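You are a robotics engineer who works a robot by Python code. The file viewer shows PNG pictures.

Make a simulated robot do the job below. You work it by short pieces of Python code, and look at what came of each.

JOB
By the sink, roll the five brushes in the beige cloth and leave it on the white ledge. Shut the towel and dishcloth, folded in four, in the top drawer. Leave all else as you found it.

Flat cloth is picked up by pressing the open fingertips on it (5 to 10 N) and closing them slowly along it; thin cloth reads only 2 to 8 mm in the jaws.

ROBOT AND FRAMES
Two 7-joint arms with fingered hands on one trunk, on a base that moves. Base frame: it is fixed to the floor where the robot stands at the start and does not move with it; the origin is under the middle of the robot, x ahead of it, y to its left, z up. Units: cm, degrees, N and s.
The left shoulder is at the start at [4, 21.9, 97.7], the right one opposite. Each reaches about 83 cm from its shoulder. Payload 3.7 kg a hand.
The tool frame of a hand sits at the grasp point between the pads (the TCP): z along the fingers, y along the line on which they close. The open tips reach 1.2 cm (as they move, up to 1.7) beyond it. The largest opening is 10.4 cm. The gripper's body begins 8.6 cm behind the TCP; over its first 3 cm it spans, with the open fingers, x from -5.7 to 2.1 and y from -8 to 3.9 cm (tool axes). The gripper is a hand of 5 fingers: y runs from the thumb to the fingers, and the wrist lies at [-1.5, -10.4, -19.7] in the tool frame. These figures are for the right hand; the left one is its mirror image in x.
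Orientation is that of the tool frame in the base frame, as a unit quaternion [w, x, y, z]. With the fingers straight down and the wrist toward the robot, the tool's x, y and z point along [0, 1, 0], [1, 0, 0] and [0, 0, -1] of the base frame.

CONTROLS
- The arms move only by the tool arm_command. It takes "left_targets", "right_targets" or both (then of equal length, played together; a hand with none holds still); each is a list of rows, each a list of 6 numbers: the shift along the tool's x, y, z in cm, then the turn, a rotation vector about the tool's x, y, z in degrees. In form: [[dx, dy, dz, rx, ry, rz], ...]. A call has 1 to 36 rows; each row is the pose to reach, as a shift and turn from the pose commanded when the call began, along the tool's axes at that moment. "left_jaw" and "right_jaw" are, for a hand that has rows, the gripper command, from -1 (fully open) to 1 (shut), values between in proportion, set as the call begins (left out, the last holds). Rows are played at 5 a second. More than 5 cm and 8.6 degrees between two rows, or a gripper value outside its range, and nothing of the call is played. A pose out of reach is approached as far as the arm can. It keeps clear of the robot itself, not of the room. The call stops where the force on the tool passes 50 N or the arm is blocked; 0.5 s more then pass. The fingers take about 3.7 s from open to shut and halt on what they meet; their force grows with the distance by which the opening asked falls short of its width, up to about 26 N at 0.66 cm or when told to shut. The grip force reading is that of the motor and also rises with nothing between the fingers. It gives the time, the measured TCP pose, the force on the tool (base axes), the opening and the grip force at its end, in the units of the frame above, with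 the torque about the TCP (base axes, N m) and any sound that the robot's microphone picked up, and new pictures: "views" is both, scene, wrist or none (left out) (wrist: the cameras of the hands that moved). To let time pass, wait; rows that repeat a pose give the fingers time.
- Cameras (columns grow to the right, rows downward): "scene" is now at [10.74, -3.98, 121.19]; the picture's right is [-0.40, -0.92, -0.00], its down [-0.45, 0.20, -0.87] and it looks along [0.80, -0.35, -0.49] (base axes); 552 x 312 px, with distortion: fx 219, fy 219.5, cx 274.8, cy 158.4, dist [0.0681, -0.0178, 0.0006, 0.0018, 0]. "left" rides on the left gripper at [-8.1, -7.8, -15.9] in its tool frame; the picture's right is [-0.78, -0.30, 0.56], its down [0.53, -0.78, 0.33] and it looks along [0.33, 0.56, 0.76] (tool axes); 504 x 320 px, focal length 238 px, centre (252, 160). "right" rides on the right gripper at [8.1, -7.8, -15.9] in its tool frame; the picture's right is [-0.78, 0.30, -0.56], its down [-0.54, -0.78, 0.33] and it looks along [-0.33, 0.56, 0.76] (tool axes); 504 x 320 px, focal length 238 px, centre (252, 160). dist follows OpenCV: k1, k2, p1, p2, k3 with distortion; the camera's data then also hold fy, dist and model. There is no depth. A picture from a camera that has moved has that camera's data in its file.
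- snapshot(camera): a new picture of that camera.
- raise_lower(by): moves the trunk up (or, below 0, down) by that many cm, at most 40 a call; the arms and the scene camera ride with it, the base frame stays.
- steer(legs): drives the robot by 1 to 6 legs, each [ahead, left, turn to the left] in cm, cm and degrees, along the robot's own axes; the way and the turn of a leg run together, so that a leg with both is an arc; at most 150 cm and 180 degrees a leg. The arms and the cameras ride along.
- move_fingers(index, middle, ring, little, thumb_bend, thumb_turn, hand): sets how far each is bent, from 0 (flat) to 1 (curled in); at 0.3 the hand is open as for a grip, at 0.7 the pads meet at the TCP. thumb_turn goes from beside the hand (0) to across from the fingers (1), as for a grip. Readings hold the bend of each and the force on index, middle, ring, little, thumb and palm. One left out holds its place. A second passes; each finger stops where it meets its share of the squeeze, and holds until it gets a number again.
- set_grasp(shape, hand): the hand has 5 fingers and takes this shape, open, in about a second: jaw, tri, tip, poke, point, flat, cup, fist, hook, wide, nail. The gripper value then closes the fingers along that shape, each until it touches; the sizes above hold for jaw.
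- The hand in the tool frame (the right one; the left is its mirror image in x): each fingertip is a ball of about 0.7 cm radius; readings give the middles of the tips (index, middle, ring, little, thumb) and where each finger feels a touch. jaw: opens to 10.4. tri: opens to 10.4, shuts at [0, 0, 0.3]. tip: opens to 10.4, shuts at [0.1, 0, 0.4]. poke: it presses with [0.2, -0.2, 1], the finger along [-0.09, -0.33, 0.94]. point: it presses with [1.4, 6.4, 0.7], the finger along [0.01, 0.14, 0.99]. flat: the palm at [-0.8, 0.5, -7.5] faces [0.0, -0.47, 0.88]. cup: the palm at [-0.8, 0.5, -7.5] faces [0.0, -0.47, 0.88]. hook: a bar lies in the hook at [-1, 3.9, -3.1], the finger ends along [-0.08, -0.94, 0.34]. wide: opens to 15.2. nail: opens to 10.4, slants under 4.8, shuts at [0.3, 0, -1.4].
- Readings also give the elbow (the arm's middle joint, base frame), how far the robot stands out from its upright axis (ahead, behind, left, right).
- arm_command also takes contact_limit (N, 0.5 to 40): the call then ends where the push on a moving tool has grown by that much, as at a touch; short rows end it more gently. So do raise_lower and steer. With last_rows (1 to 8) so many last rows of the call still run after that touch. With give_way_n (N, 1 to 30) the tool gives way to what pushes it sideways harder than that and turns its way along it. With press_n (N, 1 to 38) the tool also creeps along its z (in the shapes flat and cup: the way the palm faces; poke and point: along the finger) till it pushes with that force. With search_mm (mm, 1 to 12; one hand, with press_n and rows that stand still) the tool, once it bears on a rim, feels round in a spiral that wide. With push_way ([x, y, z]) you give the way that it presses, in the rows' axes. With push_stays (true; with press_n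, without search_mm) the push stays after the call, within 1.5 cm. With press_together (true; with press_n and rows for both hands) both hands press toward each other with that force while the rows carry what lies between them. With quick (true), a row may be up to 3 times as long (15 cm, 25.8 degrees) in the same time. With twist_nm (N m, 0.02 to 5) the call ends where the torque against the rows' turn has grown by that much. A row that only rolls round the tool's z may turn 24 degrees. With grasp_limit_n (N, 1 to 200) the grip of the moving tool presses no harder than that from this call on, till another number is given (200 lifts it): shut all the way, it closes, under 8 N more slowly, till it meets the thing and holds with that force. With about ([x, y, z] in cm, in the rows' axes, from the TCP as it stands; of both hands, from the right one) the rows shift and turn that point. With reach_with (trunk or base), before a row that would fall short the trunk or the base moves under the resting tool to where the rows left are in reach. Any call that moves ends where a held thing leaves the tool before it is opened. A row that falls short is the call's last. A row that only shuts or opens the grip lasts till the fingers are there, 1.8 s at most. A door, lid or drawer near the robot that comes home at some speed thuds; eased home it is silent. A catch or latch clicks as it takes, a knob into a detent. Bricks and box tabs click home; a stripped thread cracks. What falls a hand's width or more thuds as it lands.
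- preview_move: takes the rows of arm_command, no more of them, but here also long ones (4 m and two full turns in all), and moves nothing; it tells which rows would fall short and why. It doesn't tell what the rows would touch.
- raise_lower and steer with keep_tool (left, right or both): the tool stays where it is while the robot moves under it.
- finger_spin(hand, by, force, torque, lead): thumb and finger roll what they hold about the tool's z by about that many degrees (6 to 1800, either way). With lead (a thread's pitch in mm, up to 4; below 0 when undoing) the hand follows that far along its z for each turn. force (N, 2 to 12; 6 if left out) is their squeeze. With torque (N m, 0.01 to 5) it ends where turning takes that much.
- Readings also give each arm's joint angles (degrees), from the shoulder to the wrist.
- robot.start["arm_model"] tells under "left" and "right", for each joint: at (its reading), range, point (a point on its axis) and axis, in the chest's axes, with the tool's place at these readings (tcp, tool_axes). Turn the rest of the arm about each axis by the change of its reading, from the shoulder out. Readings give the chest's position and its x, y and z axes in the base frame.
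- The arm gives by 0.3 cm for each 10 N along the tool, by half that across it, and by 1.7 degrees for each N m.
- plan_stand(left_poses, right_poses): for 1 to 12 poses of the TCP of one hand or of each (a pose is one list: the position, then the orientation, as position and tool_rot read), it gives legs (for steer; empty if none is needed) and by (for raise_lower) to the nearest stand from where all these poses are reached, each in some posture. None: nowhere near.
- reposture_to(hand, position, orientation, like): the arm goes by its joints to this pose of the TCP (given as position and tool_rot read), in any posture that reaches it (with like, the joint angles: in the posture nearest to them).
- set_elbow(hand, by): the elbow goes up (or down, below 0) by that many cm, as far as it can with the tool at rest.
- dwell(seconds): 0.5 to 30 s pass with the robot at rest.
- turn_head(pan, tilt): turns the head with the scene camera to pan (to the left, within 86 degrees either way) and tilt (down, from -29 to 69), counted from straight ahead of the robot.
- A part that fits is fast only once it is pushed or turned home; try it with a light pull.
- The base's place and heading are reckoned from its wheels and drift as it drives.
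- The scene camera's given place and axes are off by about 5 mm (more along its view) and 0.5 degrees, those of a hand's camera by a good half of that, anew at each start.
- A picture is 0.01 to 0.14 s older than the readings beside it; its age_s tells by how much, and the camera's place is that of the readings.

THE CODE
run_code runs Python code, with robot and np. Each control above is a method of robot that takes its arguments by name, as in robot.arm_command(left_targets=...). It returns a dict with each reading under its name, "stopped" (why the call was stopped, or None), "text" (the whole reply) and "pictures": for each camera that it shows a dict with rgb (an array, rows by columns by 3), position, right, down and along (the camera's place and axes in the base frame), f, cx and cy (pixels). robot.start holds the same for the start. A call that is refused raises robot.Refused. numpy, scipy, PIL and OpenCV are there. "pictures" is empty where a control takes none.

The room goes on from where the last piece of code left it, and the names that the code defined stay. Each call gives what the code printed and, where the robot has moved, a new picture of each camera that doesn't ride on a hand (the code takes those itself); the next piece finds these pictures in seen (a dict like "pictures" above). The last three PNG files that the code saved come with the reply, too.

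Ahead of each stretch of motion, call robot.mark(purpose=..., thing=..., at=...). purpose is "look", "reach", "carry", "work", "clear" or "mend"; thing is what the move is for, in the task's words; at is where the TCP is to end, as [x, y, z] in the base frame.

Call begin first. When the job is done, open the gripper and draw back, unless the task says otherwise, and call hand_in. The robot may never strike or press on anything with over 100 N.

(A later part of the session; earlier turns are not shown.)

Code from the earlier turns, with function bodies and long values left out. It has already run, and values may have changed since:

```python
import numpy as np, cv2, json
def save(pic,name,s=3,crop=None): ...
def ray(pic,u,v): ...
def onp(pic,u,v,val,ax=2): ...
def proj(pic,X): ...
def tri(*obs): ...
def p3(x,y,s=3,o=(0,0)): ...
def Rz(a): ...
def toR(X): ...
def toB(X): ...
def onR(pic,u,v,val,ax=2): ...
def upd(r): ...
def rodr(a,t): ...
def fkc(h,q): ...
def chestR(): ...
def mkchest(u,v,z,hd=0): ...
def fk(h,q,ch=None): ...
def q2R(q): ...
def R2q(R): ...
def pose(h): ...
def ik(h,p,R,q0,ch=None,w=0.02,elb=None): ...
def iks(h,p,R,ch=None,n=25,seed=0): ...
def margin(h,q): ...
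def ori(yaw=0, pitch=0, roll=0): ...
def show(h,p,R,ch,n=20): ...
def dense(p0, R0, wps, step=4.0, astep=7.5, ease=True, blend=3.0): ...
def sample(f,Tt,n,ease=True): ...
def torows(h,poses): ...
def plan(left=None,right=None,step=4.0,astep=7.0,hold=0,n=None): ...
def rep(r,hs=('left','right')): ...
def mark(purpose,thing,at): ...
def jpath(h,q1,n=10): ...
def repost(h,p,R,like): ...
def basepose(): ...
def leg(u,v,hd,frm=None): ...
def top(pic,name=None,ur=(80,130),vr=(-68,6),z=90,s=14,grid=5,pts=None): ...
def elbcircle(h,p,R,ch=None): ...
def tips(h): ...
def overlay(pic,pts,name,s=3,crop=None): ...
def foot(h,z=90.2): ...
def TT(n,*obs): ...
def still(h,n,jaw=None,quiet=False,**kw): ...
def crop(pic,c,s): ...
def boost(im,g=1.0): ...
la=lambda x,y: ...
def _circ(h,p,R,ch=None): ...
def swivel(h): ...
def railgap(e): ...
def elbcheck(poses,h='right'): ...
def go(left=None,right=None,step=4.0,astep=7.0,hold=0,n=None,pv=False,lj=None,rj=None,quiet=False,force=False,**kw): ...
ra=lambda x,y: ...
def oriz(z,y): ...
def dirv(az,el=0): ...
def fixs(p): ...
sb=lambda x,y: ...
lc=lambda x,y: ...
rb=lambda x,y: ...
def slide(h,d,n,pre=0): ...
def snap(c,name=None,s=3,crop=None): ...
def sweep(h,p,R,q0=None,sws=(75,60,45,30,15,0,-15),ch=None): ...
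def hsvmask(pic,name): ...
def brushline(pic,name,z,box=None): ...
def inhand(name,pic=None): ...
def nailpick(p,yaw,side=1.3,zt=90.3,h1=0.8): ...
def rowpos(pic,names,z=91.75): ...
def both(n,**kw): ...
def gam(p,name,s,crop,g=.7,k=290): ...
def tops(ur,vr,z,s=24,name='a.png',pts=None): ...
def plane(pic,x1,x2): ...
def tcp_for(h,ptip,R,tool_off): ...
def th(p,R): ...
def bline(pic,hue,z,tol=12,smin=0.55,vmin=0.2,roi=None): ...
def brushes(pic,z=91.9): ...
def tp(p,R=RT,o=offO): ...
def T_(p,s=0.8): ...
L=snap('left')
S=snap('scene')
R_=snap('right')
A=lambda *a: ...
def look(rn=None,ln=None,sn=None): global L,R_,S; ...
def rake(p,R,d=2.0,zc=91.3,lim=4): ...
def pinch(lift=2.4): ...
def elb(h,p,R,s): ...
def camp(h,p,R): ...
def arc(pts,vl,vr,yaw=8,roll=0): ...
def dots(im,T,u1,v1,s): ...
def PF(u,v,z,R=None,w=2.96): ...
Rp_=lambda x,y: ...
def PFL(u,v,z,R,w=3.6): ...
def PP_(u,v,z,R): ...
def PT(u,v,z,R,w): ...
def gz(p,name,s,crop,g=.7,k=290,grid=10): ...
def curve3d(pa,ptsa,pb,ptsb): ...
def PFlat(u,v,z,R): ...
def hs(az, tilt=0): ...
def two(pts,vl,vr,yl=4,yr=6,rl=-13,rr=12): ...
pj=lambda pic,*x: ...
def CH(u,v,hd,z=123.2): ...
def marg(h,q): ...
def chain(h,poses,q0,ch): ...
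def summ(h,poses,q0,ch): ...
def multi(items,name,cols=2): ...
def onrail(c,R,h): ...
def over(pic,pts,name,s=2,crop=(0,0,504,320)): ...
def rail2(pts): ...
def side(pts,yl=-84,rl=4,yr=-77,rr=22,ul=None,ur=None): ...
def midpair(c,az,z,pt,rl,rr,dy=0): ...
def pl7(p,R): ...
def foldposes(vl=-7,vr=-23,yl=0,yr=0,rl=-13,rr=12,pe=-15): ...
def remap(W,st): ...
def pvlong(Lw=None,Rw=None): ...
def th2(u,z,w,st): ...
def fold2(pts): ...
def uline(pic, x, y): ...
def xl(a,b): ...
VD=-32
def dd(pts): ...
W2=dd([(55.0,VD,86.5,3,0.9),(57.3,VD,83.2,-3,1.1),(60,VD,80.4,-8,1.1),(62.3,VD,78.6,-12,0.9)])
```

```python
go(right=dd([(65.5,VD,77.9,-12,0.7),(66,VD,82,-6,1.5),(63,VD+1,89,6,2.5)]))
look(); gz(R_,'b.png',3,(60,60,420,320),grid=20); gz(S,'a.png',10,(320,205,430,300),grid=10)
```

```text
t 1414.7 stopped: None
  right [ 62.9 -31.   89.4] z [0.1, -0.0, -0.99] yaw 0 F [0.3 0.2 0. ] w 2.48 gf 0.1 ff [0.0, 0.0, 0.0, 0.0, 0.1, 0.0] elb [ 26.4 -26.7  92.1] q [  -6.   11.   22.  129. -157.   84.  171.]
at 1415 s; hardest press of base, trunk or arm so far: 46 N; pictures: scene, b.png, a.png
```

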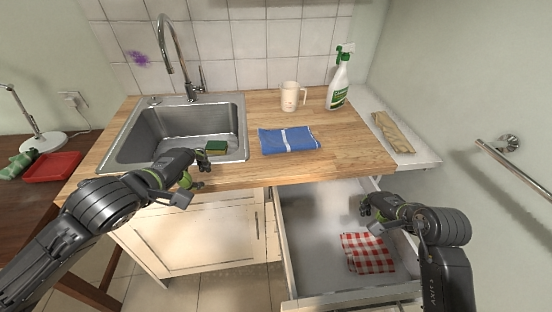

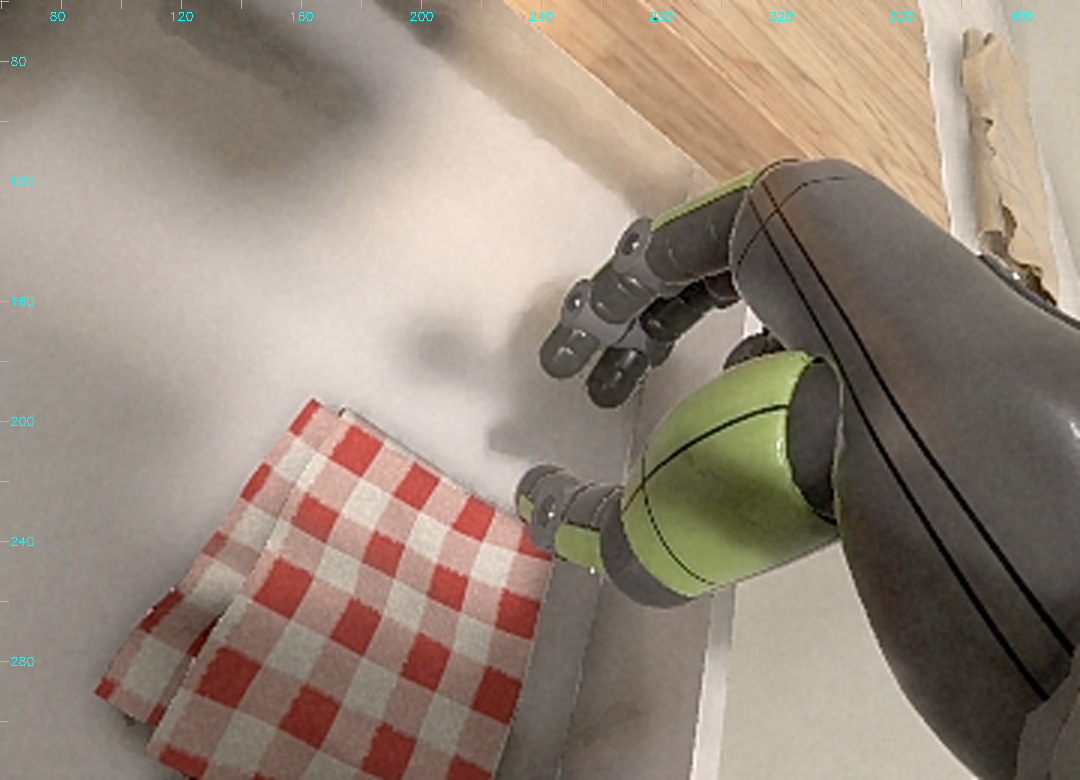

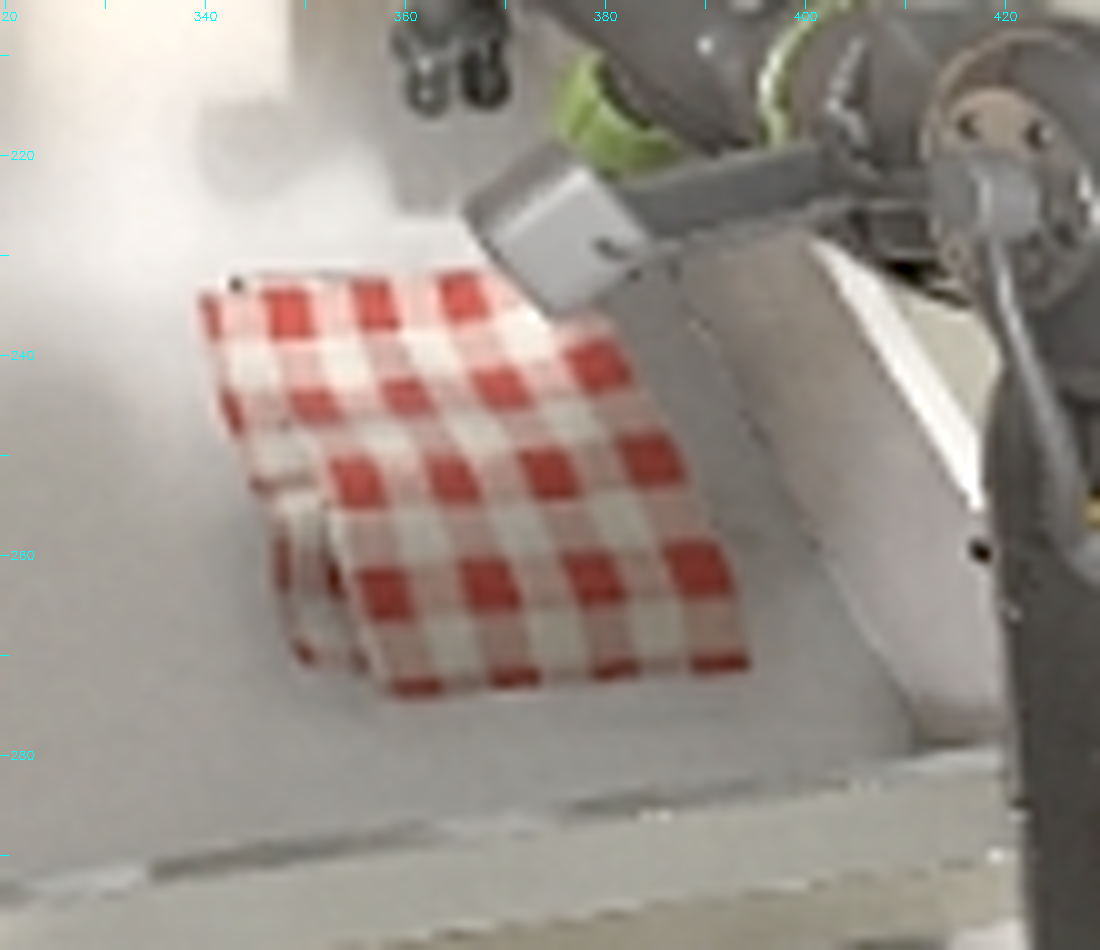

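```python
sq={'r1c1':((178.5,209.5),(348.5,235.8)),'r1c2':((198.5,221),(357,235)),'r1c3':((218,232),(366,234)),
'r2c1':((164.5,232),(351,245)),'r2c2':((187.5,243),(360,244)),'r2c3':((209,255),(369.5,243)),'r2c4':((232,264.5),(379.5,241)),
'r3c1':((154,255),(355.3,252.7)),'r3c2':((178,268),(365,252.3)),'r3c3':((201.5,279.5),(374.5,251.7)),'r3c4':((226,291),(384.7,250.7)),
'r4c1':((134.5,285),(358,263.8)),'r4c2':((163,298),(368.7,263)),'r4c3':((190,310),(379,262.5))}
for k,(a,b) in sq.items(): TT(k,(R_,*a),(S,*b))
TT('2nd layer corner',(R_,91.5,290),(S,349.5,271)); TT('top corner',(R_,108.5,311),(S,357.5,274.5)); TT('fold left',(R_,164,192.5),(S,339.5,233.7))
```

```text
r1c1 [ 64.9 -28.8  76.6] [0.02, 0.02]
r1c2 [ 65.1 -31.9  76. ] [0.01, 0.01]
r1c3 [ 64.9 -35.   76. ] [0.04, 0.04]
r2c1 [ 62.  -28.6  76.2] [0.05, 0.05]
r2c2 [ 62.2 -31.8  75.7] [0.06, 0.06]
r2c3 [ 61.7 -34.4  76.8] [0.13, 0.13]
r2c4 [ 61.  -36.5  79.1] [0.1, 0.1]
r3c1 [ 59.2 -28.4  77.5] [0.05, 0.05]
r3c2 [ 58.9 -31.2  77.6] [0.04, 0.04]
r3c3 [ 58.8 -34.3  77.4] [0.07, 0.07]
r3c4 [ 58.5 -37.2  78.1] [0.16, 0.16]
r4c1 [ 56.2 -28.1  76.9] [0.07, 0.07]
r4c2 [ 55.9 -31.1  77.2] [0.05, 0.05]
r4c3 [ 55.8 -34.3  77. ] [0.11, 0.11]
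2nd layer corner [ 54.8 -25.   76.6] [0.05, 0.05]
top corner [ 53.8 -27.3  75.8] [0.13, 0.13]
fold left [ 66.2 -26.4  76.1] [0.02, 0.02]
at 1415 s; hardest press of base, trunk or arm so far: 46 N; pictures: none, as the robot has not moved
```

```python
Rk=ori(-72,48,0); pk=A(66,-13,88)
print(camp('left',pk,Rk))
mark('look','dishcloth',pk)
W=[(A(70,0,97),ori(-45,38,-4),4),(pk,Rk,3)]
go(left=W)
look(); gz(L,'a.png',2,(0,0,504,320),grid=20)
x,y=pj(L,59,-28,76); print(x,y); x=int(x);y=int(y)
gz(L,'b.png',7,(max(x-85,0),max(y-60,0),min(x+85,504),min(y+60,320)),g=0.6,k=320)
```

```text
[53.   0.7 92.8]
t 1417.4 stopped: None
  left [ 66.  -13.1  88.1] z [0.23, -0.71, -0.67] yaw -72 F [-1.9 -0.1 -0.1] w 2.38 gf 0.0 ff [0.1, 0.0, 0.0, 0.1, 0.1, 0.1] elb [ 49.3  33.8 102. ] q [ 45.  22. -86.  87.  31.  10.  17.]
411.5669686276169 194.20400401678637
at 1417 s; hardest press of base, trunk or arm so far: 46 N; pictures: scene, a.png, b.png
```

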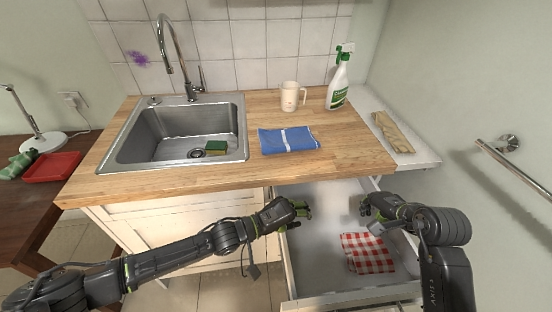

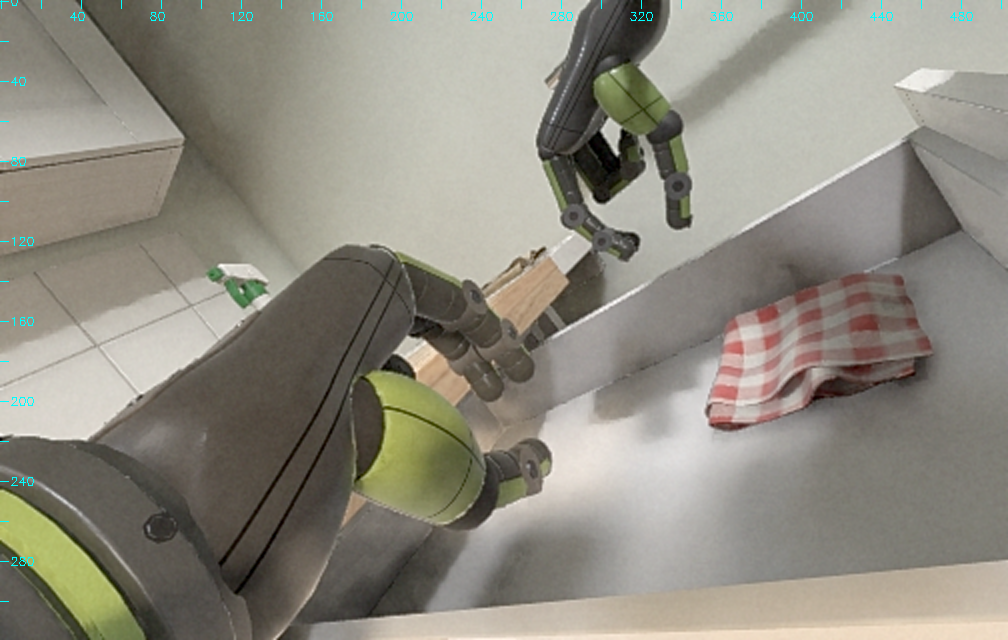

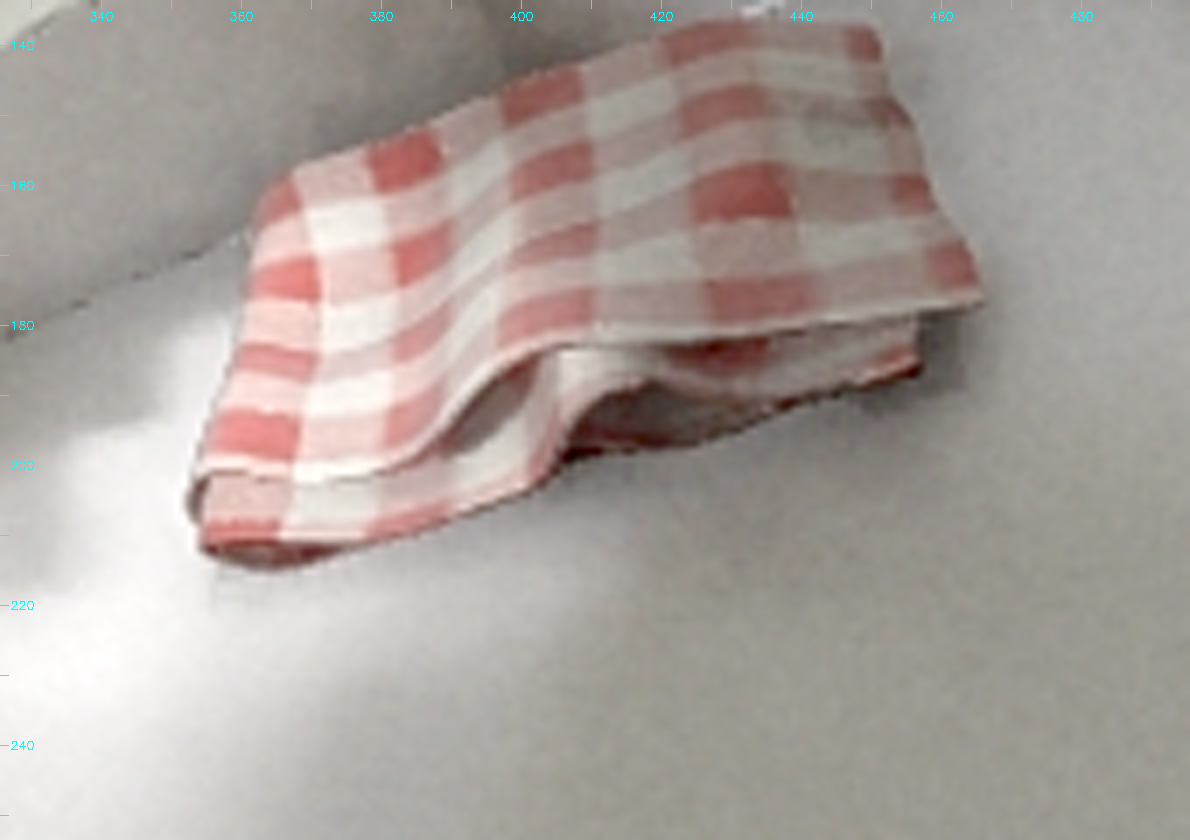

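```python
sqL={'r1c1':(362.5,195),'r1c2':(365,185),'r1c3':(366.5,173),'r2c1':(384.5,194),'r2c2':(385,182.5),'r2c3':(385.5,170),'r2c4':(383.5,156.5),
'r3c1':(403,178),'r3c2':(404.5,168),'r3c3':(404,158),'r3c4':(402.5,148),'r4c1':(434,174.5),'r4c2':(431,161),'r4c3':(429,149)}
for k,c in sqL.items(): TT(k,(L,*c),(S,*sq[k][1]),(R_,*sq[k][0]))
TT('r4c4',(L,427,139),(S,389.5,261))
TT('top corner',(L,466,176.5),(S,357.5,274.5),(R_,108.5,311)); TT('2nd corner',(L,456.5,186),(S,349.5,271),(R_,91.5,290))
print('floor line',xl(uline(L,330,180),uline(S,386,232)), 'wall top',xl(uline(L,400,99),uline(S,402,232)))
TT('floor corner',(L,480,115.5),(S,411,278))
```

```text
r1c1 [ 64.4 -28.5  77.7] [0.2, 0.16, 0.15]
r1c2 [ 64.3 -31.3  77.6] [0.21, 0.17, 0.14]
r1c3 [ 64. -34.  78.] [0.23, 0.17, 0.12]
r2c1 [ 61.7 -28.5  76.9] [0.08, 0.12, 0.08]
r2c2 [ 61.7 -31.3  76.9] [0.1, 0.14, 0.11]
r2c3 [ 61.5 -34.2  77.2] [0.1, 0.17, 0.12]
r2c4 [ 61.3 -37.1  78.1] [0.12, 0.16, 0.1]
r3c1 [ 58.9 -28.2  78.2] [0.08, 0.11, 0.09]
r3c2 [ 58.8 -31.2  77.9] [0.1, 0.09, 0.06]
r3c3 [ 58.6 -34.1  77.9] [0.08, 0.1, 0.09]
r3c4 [ 58.5 -37.2  78.1] [0.03, 0.16, 0.16]
r4c1 [ 56.1 -28.   77.4] [0.08, 0.12, 0.1]
r4c2 [ 55.9 -31.   77.6] [0.06, 0.08, 0.07]
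r4c3 [ 55.7 -34.   77.8] [0.09, 0.14, 0.15]
r4c4 [ 55.5 -36.8  78. ] [0.12, 0.12]
top corner [ 53.7 -27.1  76.5] [0.05, 0.19, 0.16]
2nd corner [ 54.7 -24.9  77.2] [0.05, 0.12, 0.1]
floor line [-41.5  76.3] wall top [-41.6  83.6]
floor corner [ 50.1 -40.4  77.1] [0.94, 0.94]
at 1417 s; hardest press of base, trunk or arm so far: 46 N; pictures: none, as the robot has not moved
```

```python
R0d=ori(0,0,0)
mark('work','dishcloth',A(57.8,-33.3,77.6))
go(left=[(A(68,-6,94),ori(-50,45,-4),4),(A(72,0,99),ori(-25,40,-10),4)],right=[(A(61.1,-32,80.3),R0d,2.0)],rj=-0.1)
go(right=[(A(61.1,-32,77.0),R0d,0.6)],contact_limit=2.5)
p,R=pose('right'); print(np.round(tips('right'),1)[[0,1,4]])
go(right=[(p+A(-3.2,-1.3,-0.1),R0d,0.8)],contact_limit=6)
look(); gz(R_,'b.png',3,(60,60,420,320),grid=20); gz(S,'a.png',6,(280,180,470,312),grid=20)
```

```text
t 1419.9 stopped: None
  left [71.9 -0.1 99. ] z [0.5, -0.42, -0.75] yaw -25 F [-2.2  0.1  0. ] w 2.38 gf 0.1 ff [0.0, 0.1, 0.0, 0.0, 0.0, 0.0] elb [36.8 31.2 93.7] q [ 14.  16. -36. 120.   6. -45.  24.]
  right [ 61.2 -31.9  80.3] z [0.01, 0.0, -1.0] yaw 0 F [-0.1 -0.2  0. ] w 5.6 gf 0.1 ff [0.0, 0.0, 0.0, 0.0, 0.0, 0.0] elb [ 23.4 -25.7  92.2] q [ -11.    9.   21.  118. -157.   73.  165.]
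t 1421.8 stopped: stopped in row 6 (right hand): the force on the tool changed by as much as was asked; the commanded pose now lies on the row's line, as far along as the tool got
  right [ 61.2 -31.9  78. ] z [0.01, 0.0, -1.0] yaw 0 F [ 0.  -0.2  0. ] w 5.62 gf 0.1 ff [0.0, 0.0, 0.0, 0.0, 0.0, 0.0] elb [ 23.  -25.1  92.2] q [ -12.    8.   21.  114. -158.   69.  163.]
[[ 64.6 -31.   77.6]
 [ 64.8 -32.7  77.6]
 [ 57.5 -32.   77.8]]
t 1423.8 stopped: None
  right [ 57.9 -33.2  78. ] z [-0.0, 0.0, -1.0] yaw 0 F [-0.2  0.1 -0.1] w 5.62 gf 0.0 ff [0.0, 0.0, 0.0, 0.0, 0.0, 0.0] elb [ 20.1 -25.4  92.8] q [ -17.    8.   24.  117. -154.   69.  161.]
at 1424 s; hardest press of base, trunk or arm so far: 46 N; pictures: scene, b.png, a.png
```

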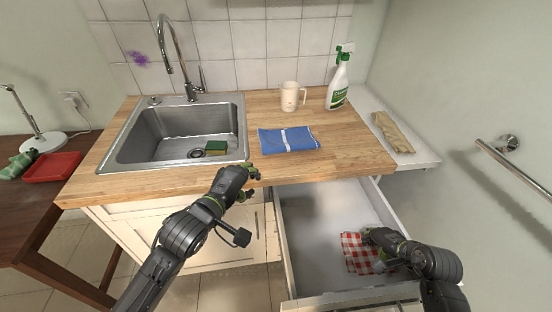

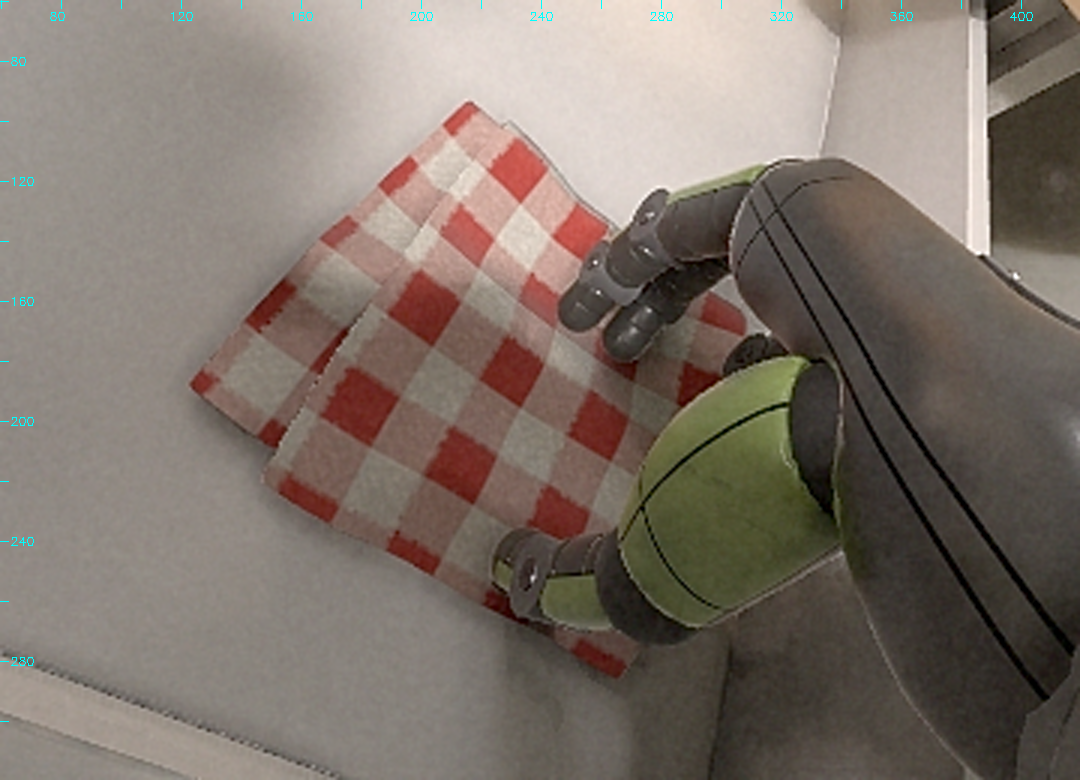

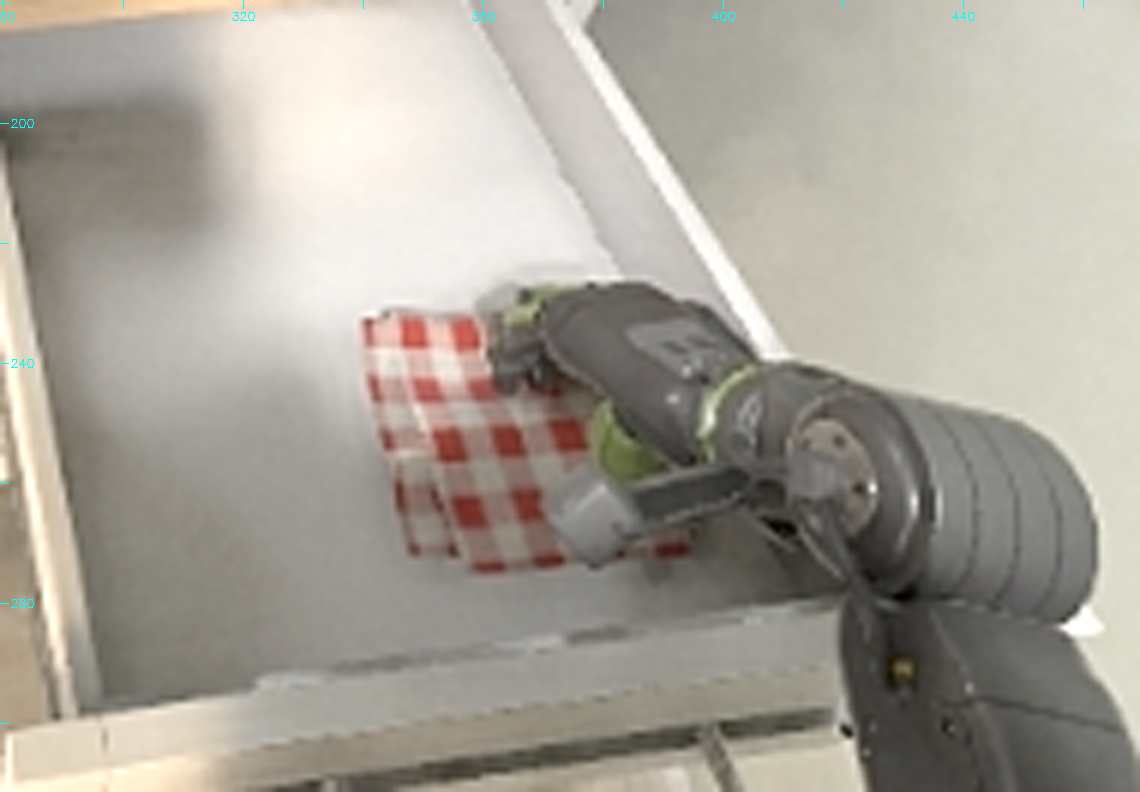

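```python
mark('mend','dishcloth',A(57.9,-33.3,77.2))
go(right=[(A(59.5,-32.6,78.8),R0d,1.0),(A(61.1,-32,78.4),R0d,1.0),(A(61.1,-32,77.6),R0d,0.6)],quiet=True)
still('right',3,press_n=3)
p,R=pose('right'); print(np.round(tips('right'),1)[[0,1,4]])
look(); gz(R_,'b.png',3,(60,60,420,320),grid=20)
```

```text
t 1426.7 stopped: None
  right [ 61.1 -32.   77.3] z [-0.0, -0.01, -1.0] yaw 0 F [-0.  -0.4  1.8] w 5.6 gf 0.0 ff [0.0, 0.0, 0.0, 0.1, 0.0, 0.1] elb [ 23.  -24.9  92.1] q [ -12.    8.   20.  113. -158.   68.  163.]
[[ 64.6 -31.1  76.9]
 [ 64.7 -32.8  76.9]
 [ 57.5 -32.   77.2]]
at 1427 s; hardest press of base, trunk or arm so far: 46 N; pictures: scene, b.png
```

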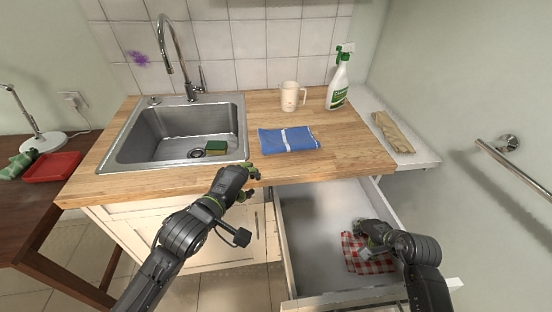

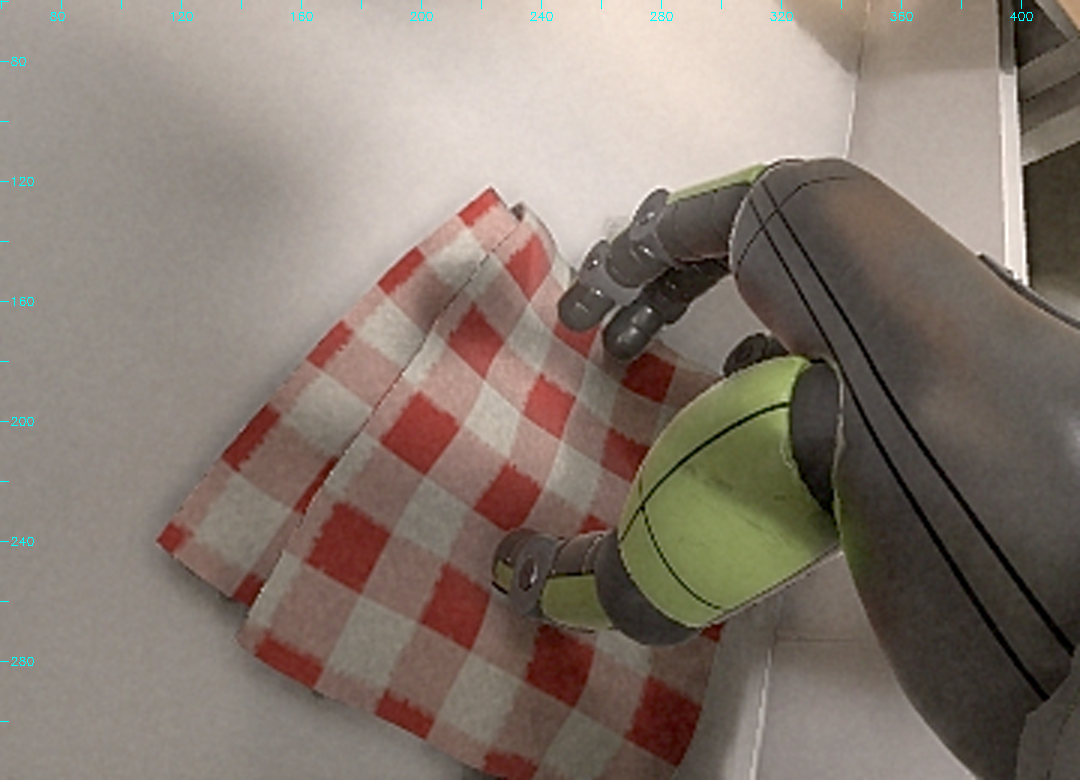

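```python
p,R=pose('right')
mark('work','dishcloth',p+A(-3,-1.2,0))
go(right=[(p+A(-3.0,-1.2,0),R0d,0.6)],press_n=3)
p,R=pose('right')
mark('clear','dishcloth',A(62,-30,90))
r=go(right=[(p+A(0.2,0,3),R0d,1.2),(A(62,-30,90),ori(0,8,0),3)])
look(); gz(R_,'b.png',3,(60,60,420,320),grid=20); top(S,'a.png',(44,84),(-48,-4),77.3,20,5)
```

```text
t 1428.6 stopped: None
  right [ 58.1 -33.2  77.4] z [0.0, 0.0, -1.0] yaw 0 F [ 0.5 -0.   2.6] w 5.64 gf 0.1 ff [0.0, 0.0, 0.0, 0.0, 0.1, 0.0] elb [ 20.2 -25.3  92.7] q [ -17.    8.   24.  116. -154.   67.  161.]
t 1430.6 stopped: None
  right [ 62.  -30.1  89.9] z [0.14, 0.0, -0.99] yaw 0 F [-0.2 -0.  -0.3] w 5.64 gf 0.0 ff [0.1, 0.0, 0.1, 0.0, 0.0, 0.1] elb [ 25.  -25.8  92.1] q [  -8.    9.   22.  132. -157.   83.  170.]
at 1431 s; hardest press of base, trunk or arm so far: 46 N; pictures: scene, b.png, a.png
```

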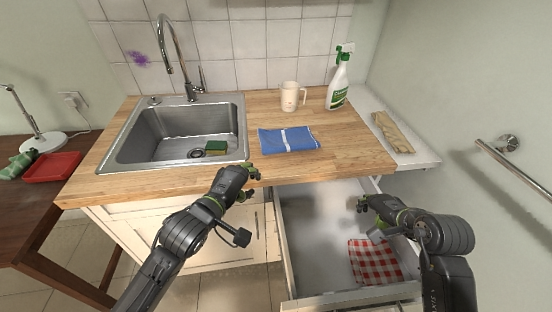

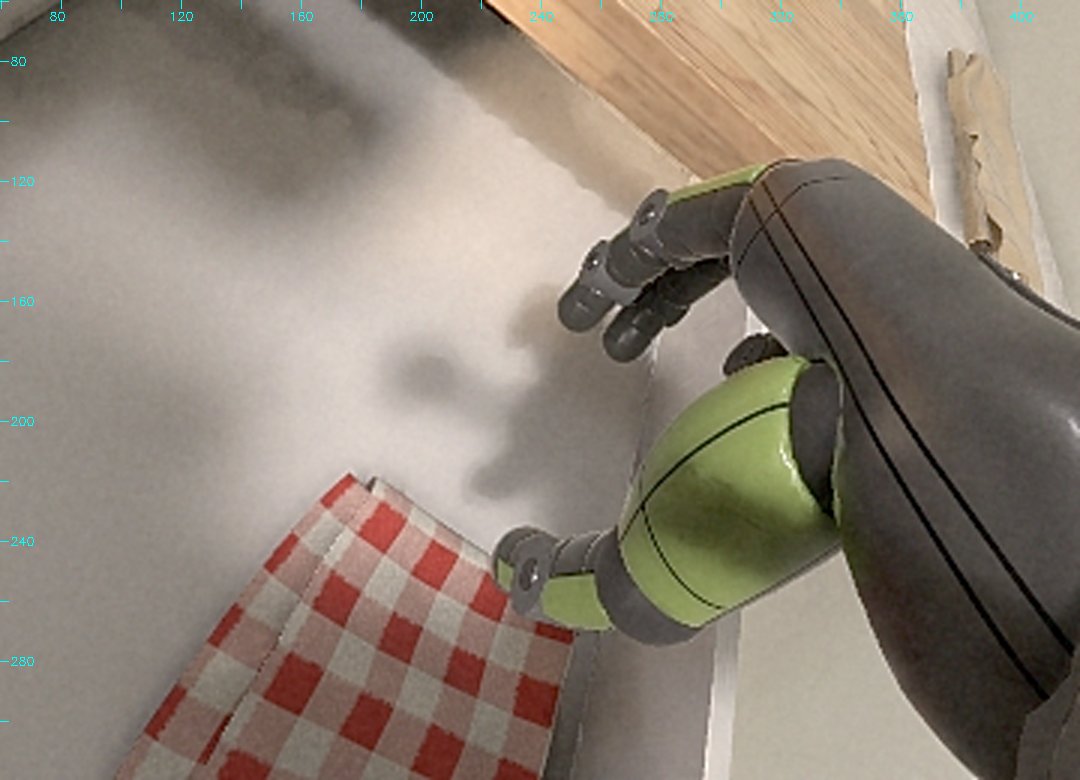

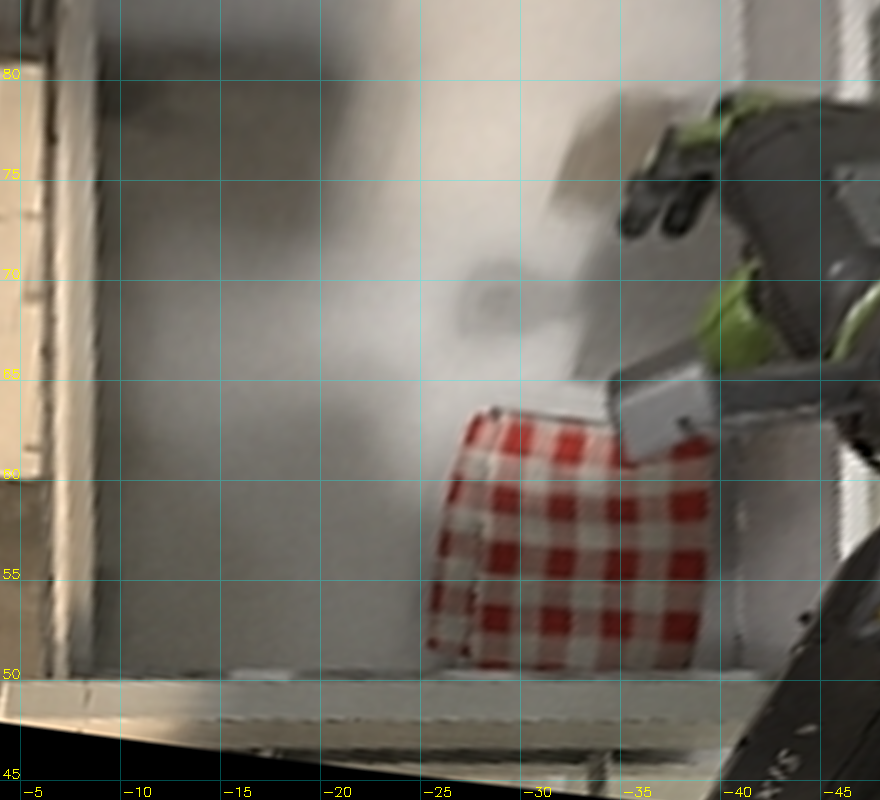

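```python
Rd=ori(0,5,0)
Wd=[(A(72,-26,98),ori(0,15,0),4),(A(88,-19,99),ori(0,8,0),4),(A(95.5,-16.5,95.5),Rd,2.5)]
Wd2=[(A(95.5,-16.5,92.7),Rd),(A(82.9,-25,92.7),Rd),(A(80,-29,98),ori(0,25,8))]
VL,VR=-15.8,-31
def tw(pts,yl=-10,yr=0,rl=-13,rr=12):
    return two(pts,VL,VR,yl,yr,rl,rr)
Lw,Rw=tw([(76,96,46,3),(77,91,46,2),(80,92.7,46,2),(70,93,40,2),(66,94,35,2),(77,92,35,2),(77,88,30,2),(72,82,20,2),(67.3,78.2,12,2),(66,86,12,2)])
print(pvlong(None,Wd+Wd2+Rw).split('\n')[0])
print(pvlong(Lw,Rw).split('\n')[0])
for a,b in zip(Lw,Rw): print(np.round(np.linalg.norm(camp('left',*a[:2])-camp('right',*b[:2])),1),end=' ')
```

```text
right hand would fall short: row 1, 2, 3, 4, 5, 6 (row 1: joint 5, 7 at its end (1 is at the shoulder); short by 3.5 cm and 2.0 degrees; another posture of the arm reaches the last pose; with reach_with the robot looks for a place from which the rows are in reach)
every row is in reach
9.6 9.6 9.6 9.5 9.4 9.4 9.2 8.8 8.5 8.5
at 1431 s; hardest press of base, trunk or arm so far: 46 N; pictures: scene
```

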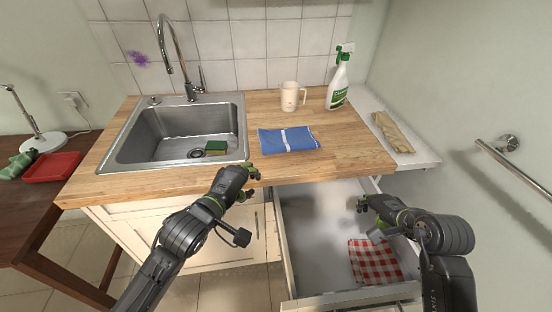

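```python
for yw in (10,18,26,-12):
  for rl_ in (0,10,-10):
    Rd=ori(yw,5,rl_)
    Wd=[(A(72,-27,98),ori(yw*0.6,15,rl_*0.6),4),(A(88,-19,99),ori(yw,8,rl_),4),(A(95.5,-16.5,95.5),Rd,2.5)]
    Wd2=[(A(95.5,-16.5,92.7),Rd),(A(82.9,-25,92.7),Rd),(A(80,-29,98),ori(yw/2,25,8))]
    print(yw,rl_,pvlong(None,Wd+Wd2+Rw).split('\n')[0][:150])
```

```text
10 0 right hand would fall short: row 2, 3 (row 2: joint 5, 7 at its end (1 is at the shoulder); short by 5.7 cm and 3.0 degrees; another posture of the ar
10 10 every row is in reach
10 -10 right hand would fall short: row 2, 3, 4, 5 (row 2: joint 5, 7 at its end (1 is at the shoulder); short by 16.9 cm and 8.0 degrees; another posture of
18 0 every row is in reach
18 10 every row is in reach
18 -10 every row is in reach
26 0 every row is in reach
26 10 every row is in reach
26 -10 every row is in reach
-12 0 right hand would fall short: row 1, 2, 3, 4, 5, 6 (row 1: joint 5, 7 at its end (1 is at the shoulder); short by 7.8 cm and 6.0 degrees; another postu
-12 10 right hand would fall short: row 1, 2, 3, 4, 5, 6 (row 1: joint 5, 7 at its end (1 is at the shoulder); short by 4.5 cm and 4.0 degrees; another postu
-12 -10 right hand would fall short: row 1, 2, 3, 4, 5, 6 (row 1: joint 5, 7 at its end (1 is at the shoulder); short by 9.4 cm and 9.0 degrees; another postu
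at 1431 s; hardest press of base, trunk or arm so far: 46 N; pictures: scene
```

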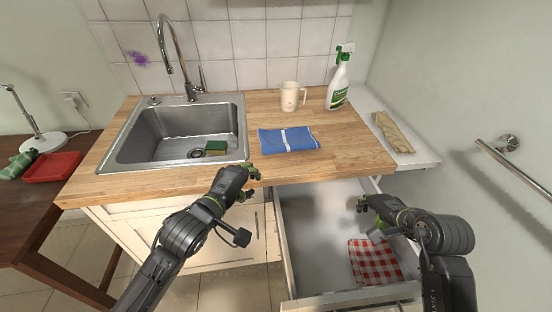

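```python
Rd=ori(25,4,0)
mark('reach','towel',A(95.8,-16.3,93))
go(right=[(A(72,-27,98),ori(14,15,0),4),(A(88,-19.5,99),ori(24,8,0),4),(A(95.8,-16.3,95.5),Rd,2.5)],rj=0.4)
look(); tops((82,112),(-32,2),92.3,17,'b.png')
```

```text
t 1433.8 stopped: None
  right [ 95.9 -16.2  95.4] z [0.06, 0.03, -1.0] yaw 25 F [ 0.   0.  -0.2] w 2.88 gf 0.1 ff [0.0, 0.0, 0.0, 0.0, 0.1, 0.0] elb [ 56.5 -24.8 110.6] q [  63.   10.  -21.   41. -143.   62.  159.]
at 1434 s; hardest press of base, trunk or arm so far: 46 N; pictures: scene, b.png
```

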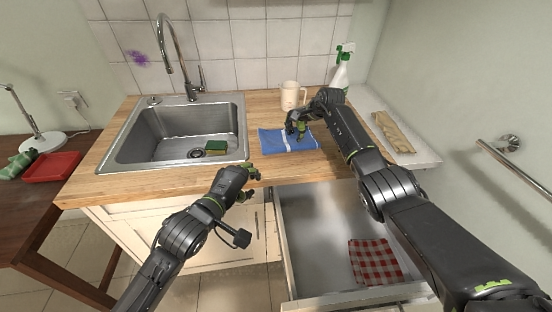

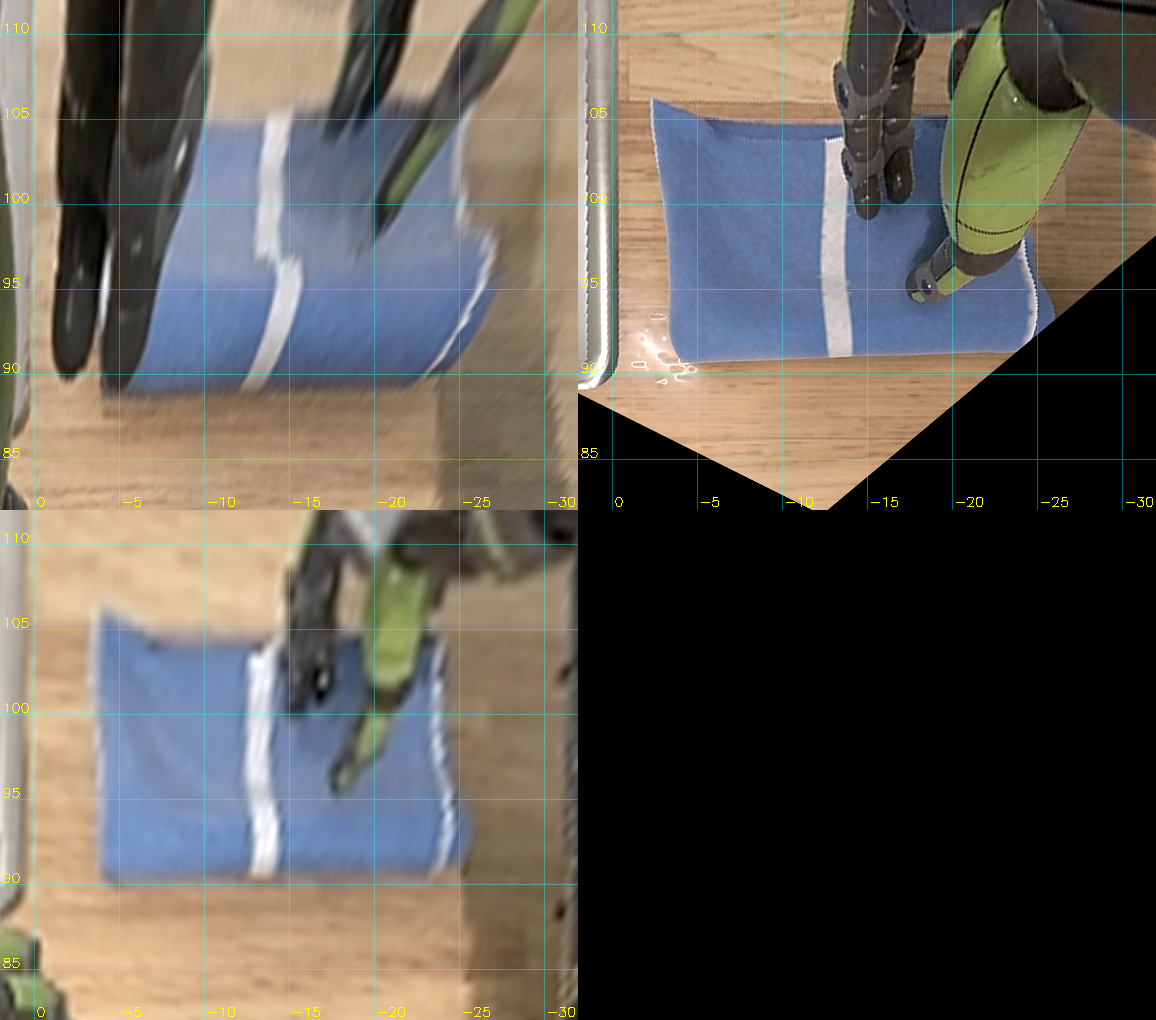

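```python
mark('carry','towel',A(84,-24.7,92.8))
go(right=[(A(96.6,-16.3,93.3),Rd,0.8)],quiet=True)
still('right',3,press_n=3)
p,R=pose('right')
go(right=[(p+A(-10.5,-8.4,0),ori(23,4,0),1.4)],press_n=3)
look(); tops((72,102),(-42,-4),92.3,15,'b.png'); gz(L,'a.png',2,(0,0,504,320),grid=20)
```

```text
t 1436.2 stopped: None
  right [ 96.6 -16.3  93.3] z [0.06, 0.03, -1.0] yaw 25 F [ 0.1 -0.3  1.4] w 2.84 gf 4.8 ff [0.0, 0.0, 0.0, 0.0, 0.1, 0.1] elb [ 57.1 -23.8 111.7] q [  65.    8.  -21.   32. -141.   57.  154.]
t 1439.0 stopped: None
  right [ 86.1 -24.6  93.2] z [0.07, 0.03, -1.0] yaw 23 F [1.7 0.5 5.1] w 2.2 gf 1.0 ff [0.1, 0.1, 0.1, 0.1, 0.0, 0.0] elb [ 47.9 -33.4 102.6] q [  41.   26.  -15.   77. -138.   72.  165.]
at 1439 s; hardest press of base, trunk or arm so far: 46 N; pictures: scene, b.png, a.png
```

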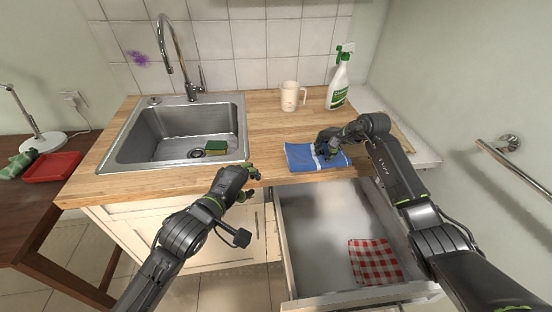

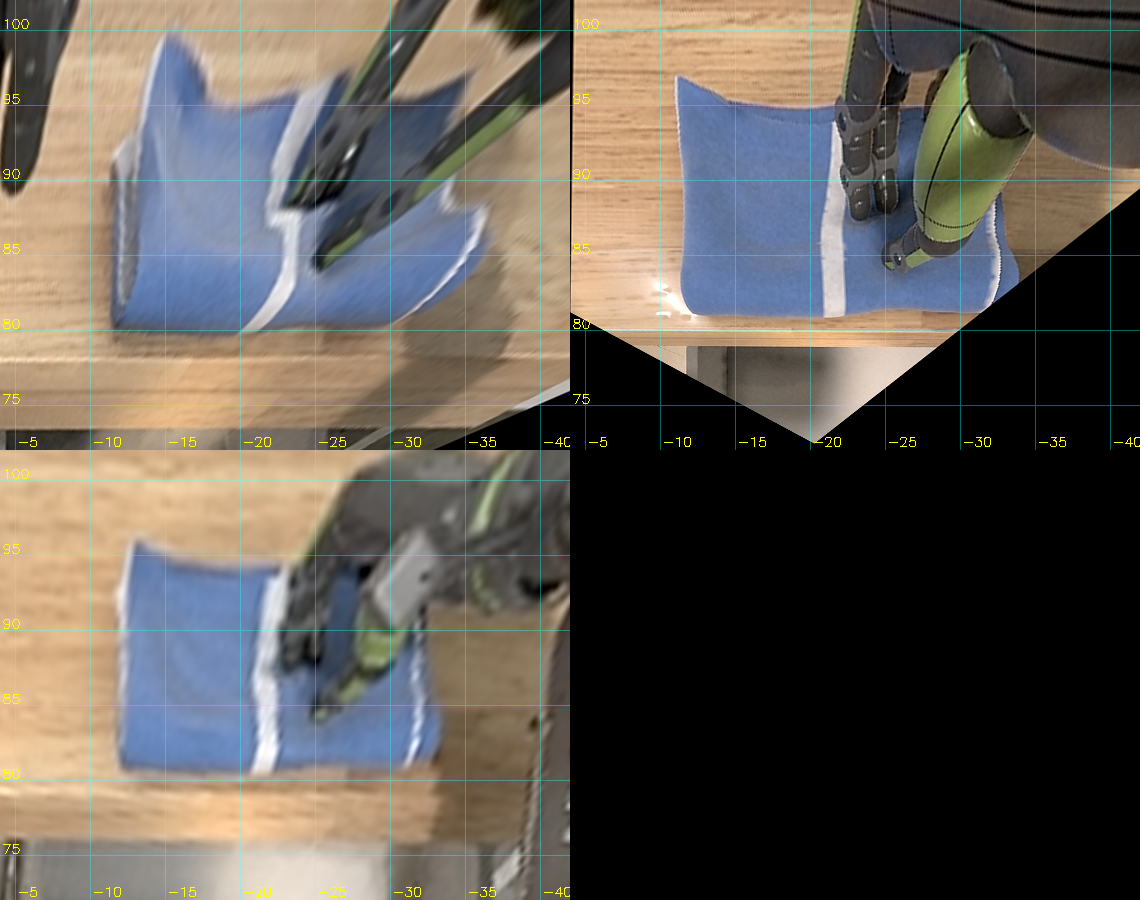

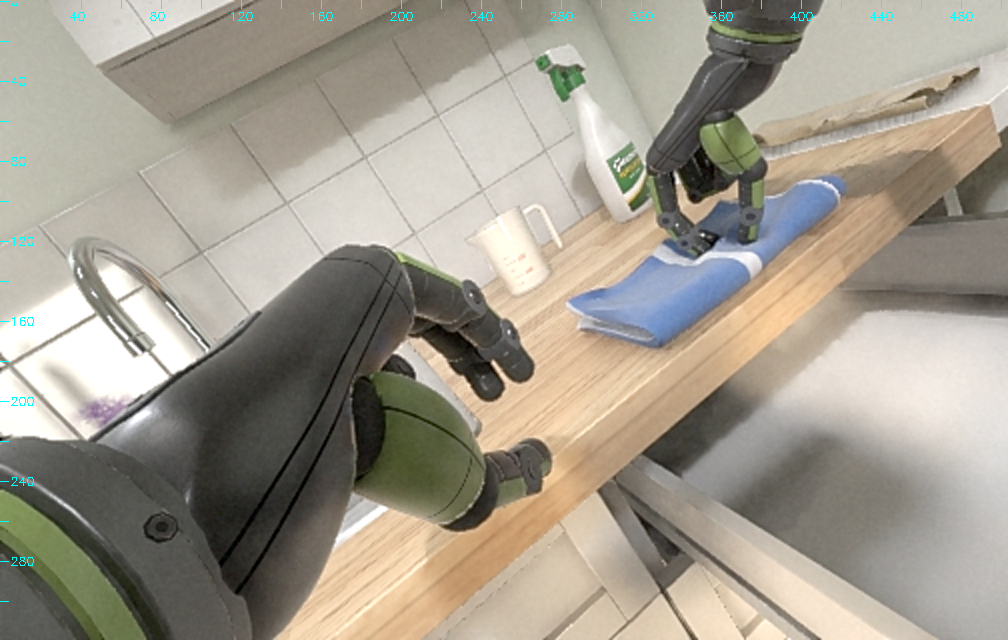

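```python
p,R=pose('right')
go(right=[(p+A(-3.1,-0.2,0),ori(23,4,0),0.7)],press_n=3)
p,R=pose('right')
Rl=ori(-10,50,-13); Rr=ori(0,50,12); VL,VR=-15.6,-30.6
mark('reach','towel',PT(79.2,VR,89,Rr,5))
r=go(right=[(p+A(0,0,3.5),ori(23,4,0),1.2)])
W=th2(73.5,94.5,5,3)
go(left=[(A(72,-6,98),ori(-18,45,-12),3),W[0]],right=[(A(80.5,-30,98.5),ori(12,25,7),3),W[1]],lj=0,rj=0)
look(); tops((72,102),(-42,-4),92,15,'b.png'); multi([(L,3,(200,100,504,320)),(R_,3,(0,100,304,320))],'a.png')
```

```text
t 1440.5 stopped: None
  right [ 83.  -24.9  93.2] z [0.06, 0.02, -1.0] yaw 23 F [ 1.6 -0.3  4.2] w 2.18 gf 0.2 ff [0.0, 0.1, 0.0, 0.1, 0.1, 0.0] elb [ 45.6 -34.8 101.4] q [  36.   28.  -14.   86. -138.   75.  169.]
t 1441.6 stopped: stopped in row 4 (right hand): the held thing left the tool; the commanded pose is now the measured one
  right [ 83.  -24.9  96.3] z [0.06, 0.02, -1.0] yaw 23 F [-0.2  0.2  0. ] w 3.14 gf 0.0 ff [0.1, 0.1, 0.0, 0.0, 0.0, 0.0] elb [ 46.5 -35.1 102.5] q [  38.   29.  -13.   88. -137.   79.  170.]
t 1445.7 stopped: None
  left [ 75.4 -15.8  97.2] z [0.7, -0.35, -0.62] yaw -10 F [-2.3  0.4 -0.2] w 5.14 gf 0.0 ff [0.0, 0.0, 0.0, 0.1, 0.1, 0.0] elb [49.3 22.5 99.8] q [ 42.   1. -79.  90. -43. -61.  90.]
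  right [ 75.5 -30.7  97.2] z [0.75, 0.21, -0.63] yaw 0 F [-0.6 -0.6  1.4] w 5.12 gf 0.0 ff [0.1, 0.0, 0.0, 0.0, 0.0, 0.1] elb [ 27.7 -27.4  92.2] q [  -4.   12.   22.  112. -117.   36.  143.]
at 1446 s; hardest press of base, trunk or arm so far: 46 N; pictures: scene, b.png, a.png
```

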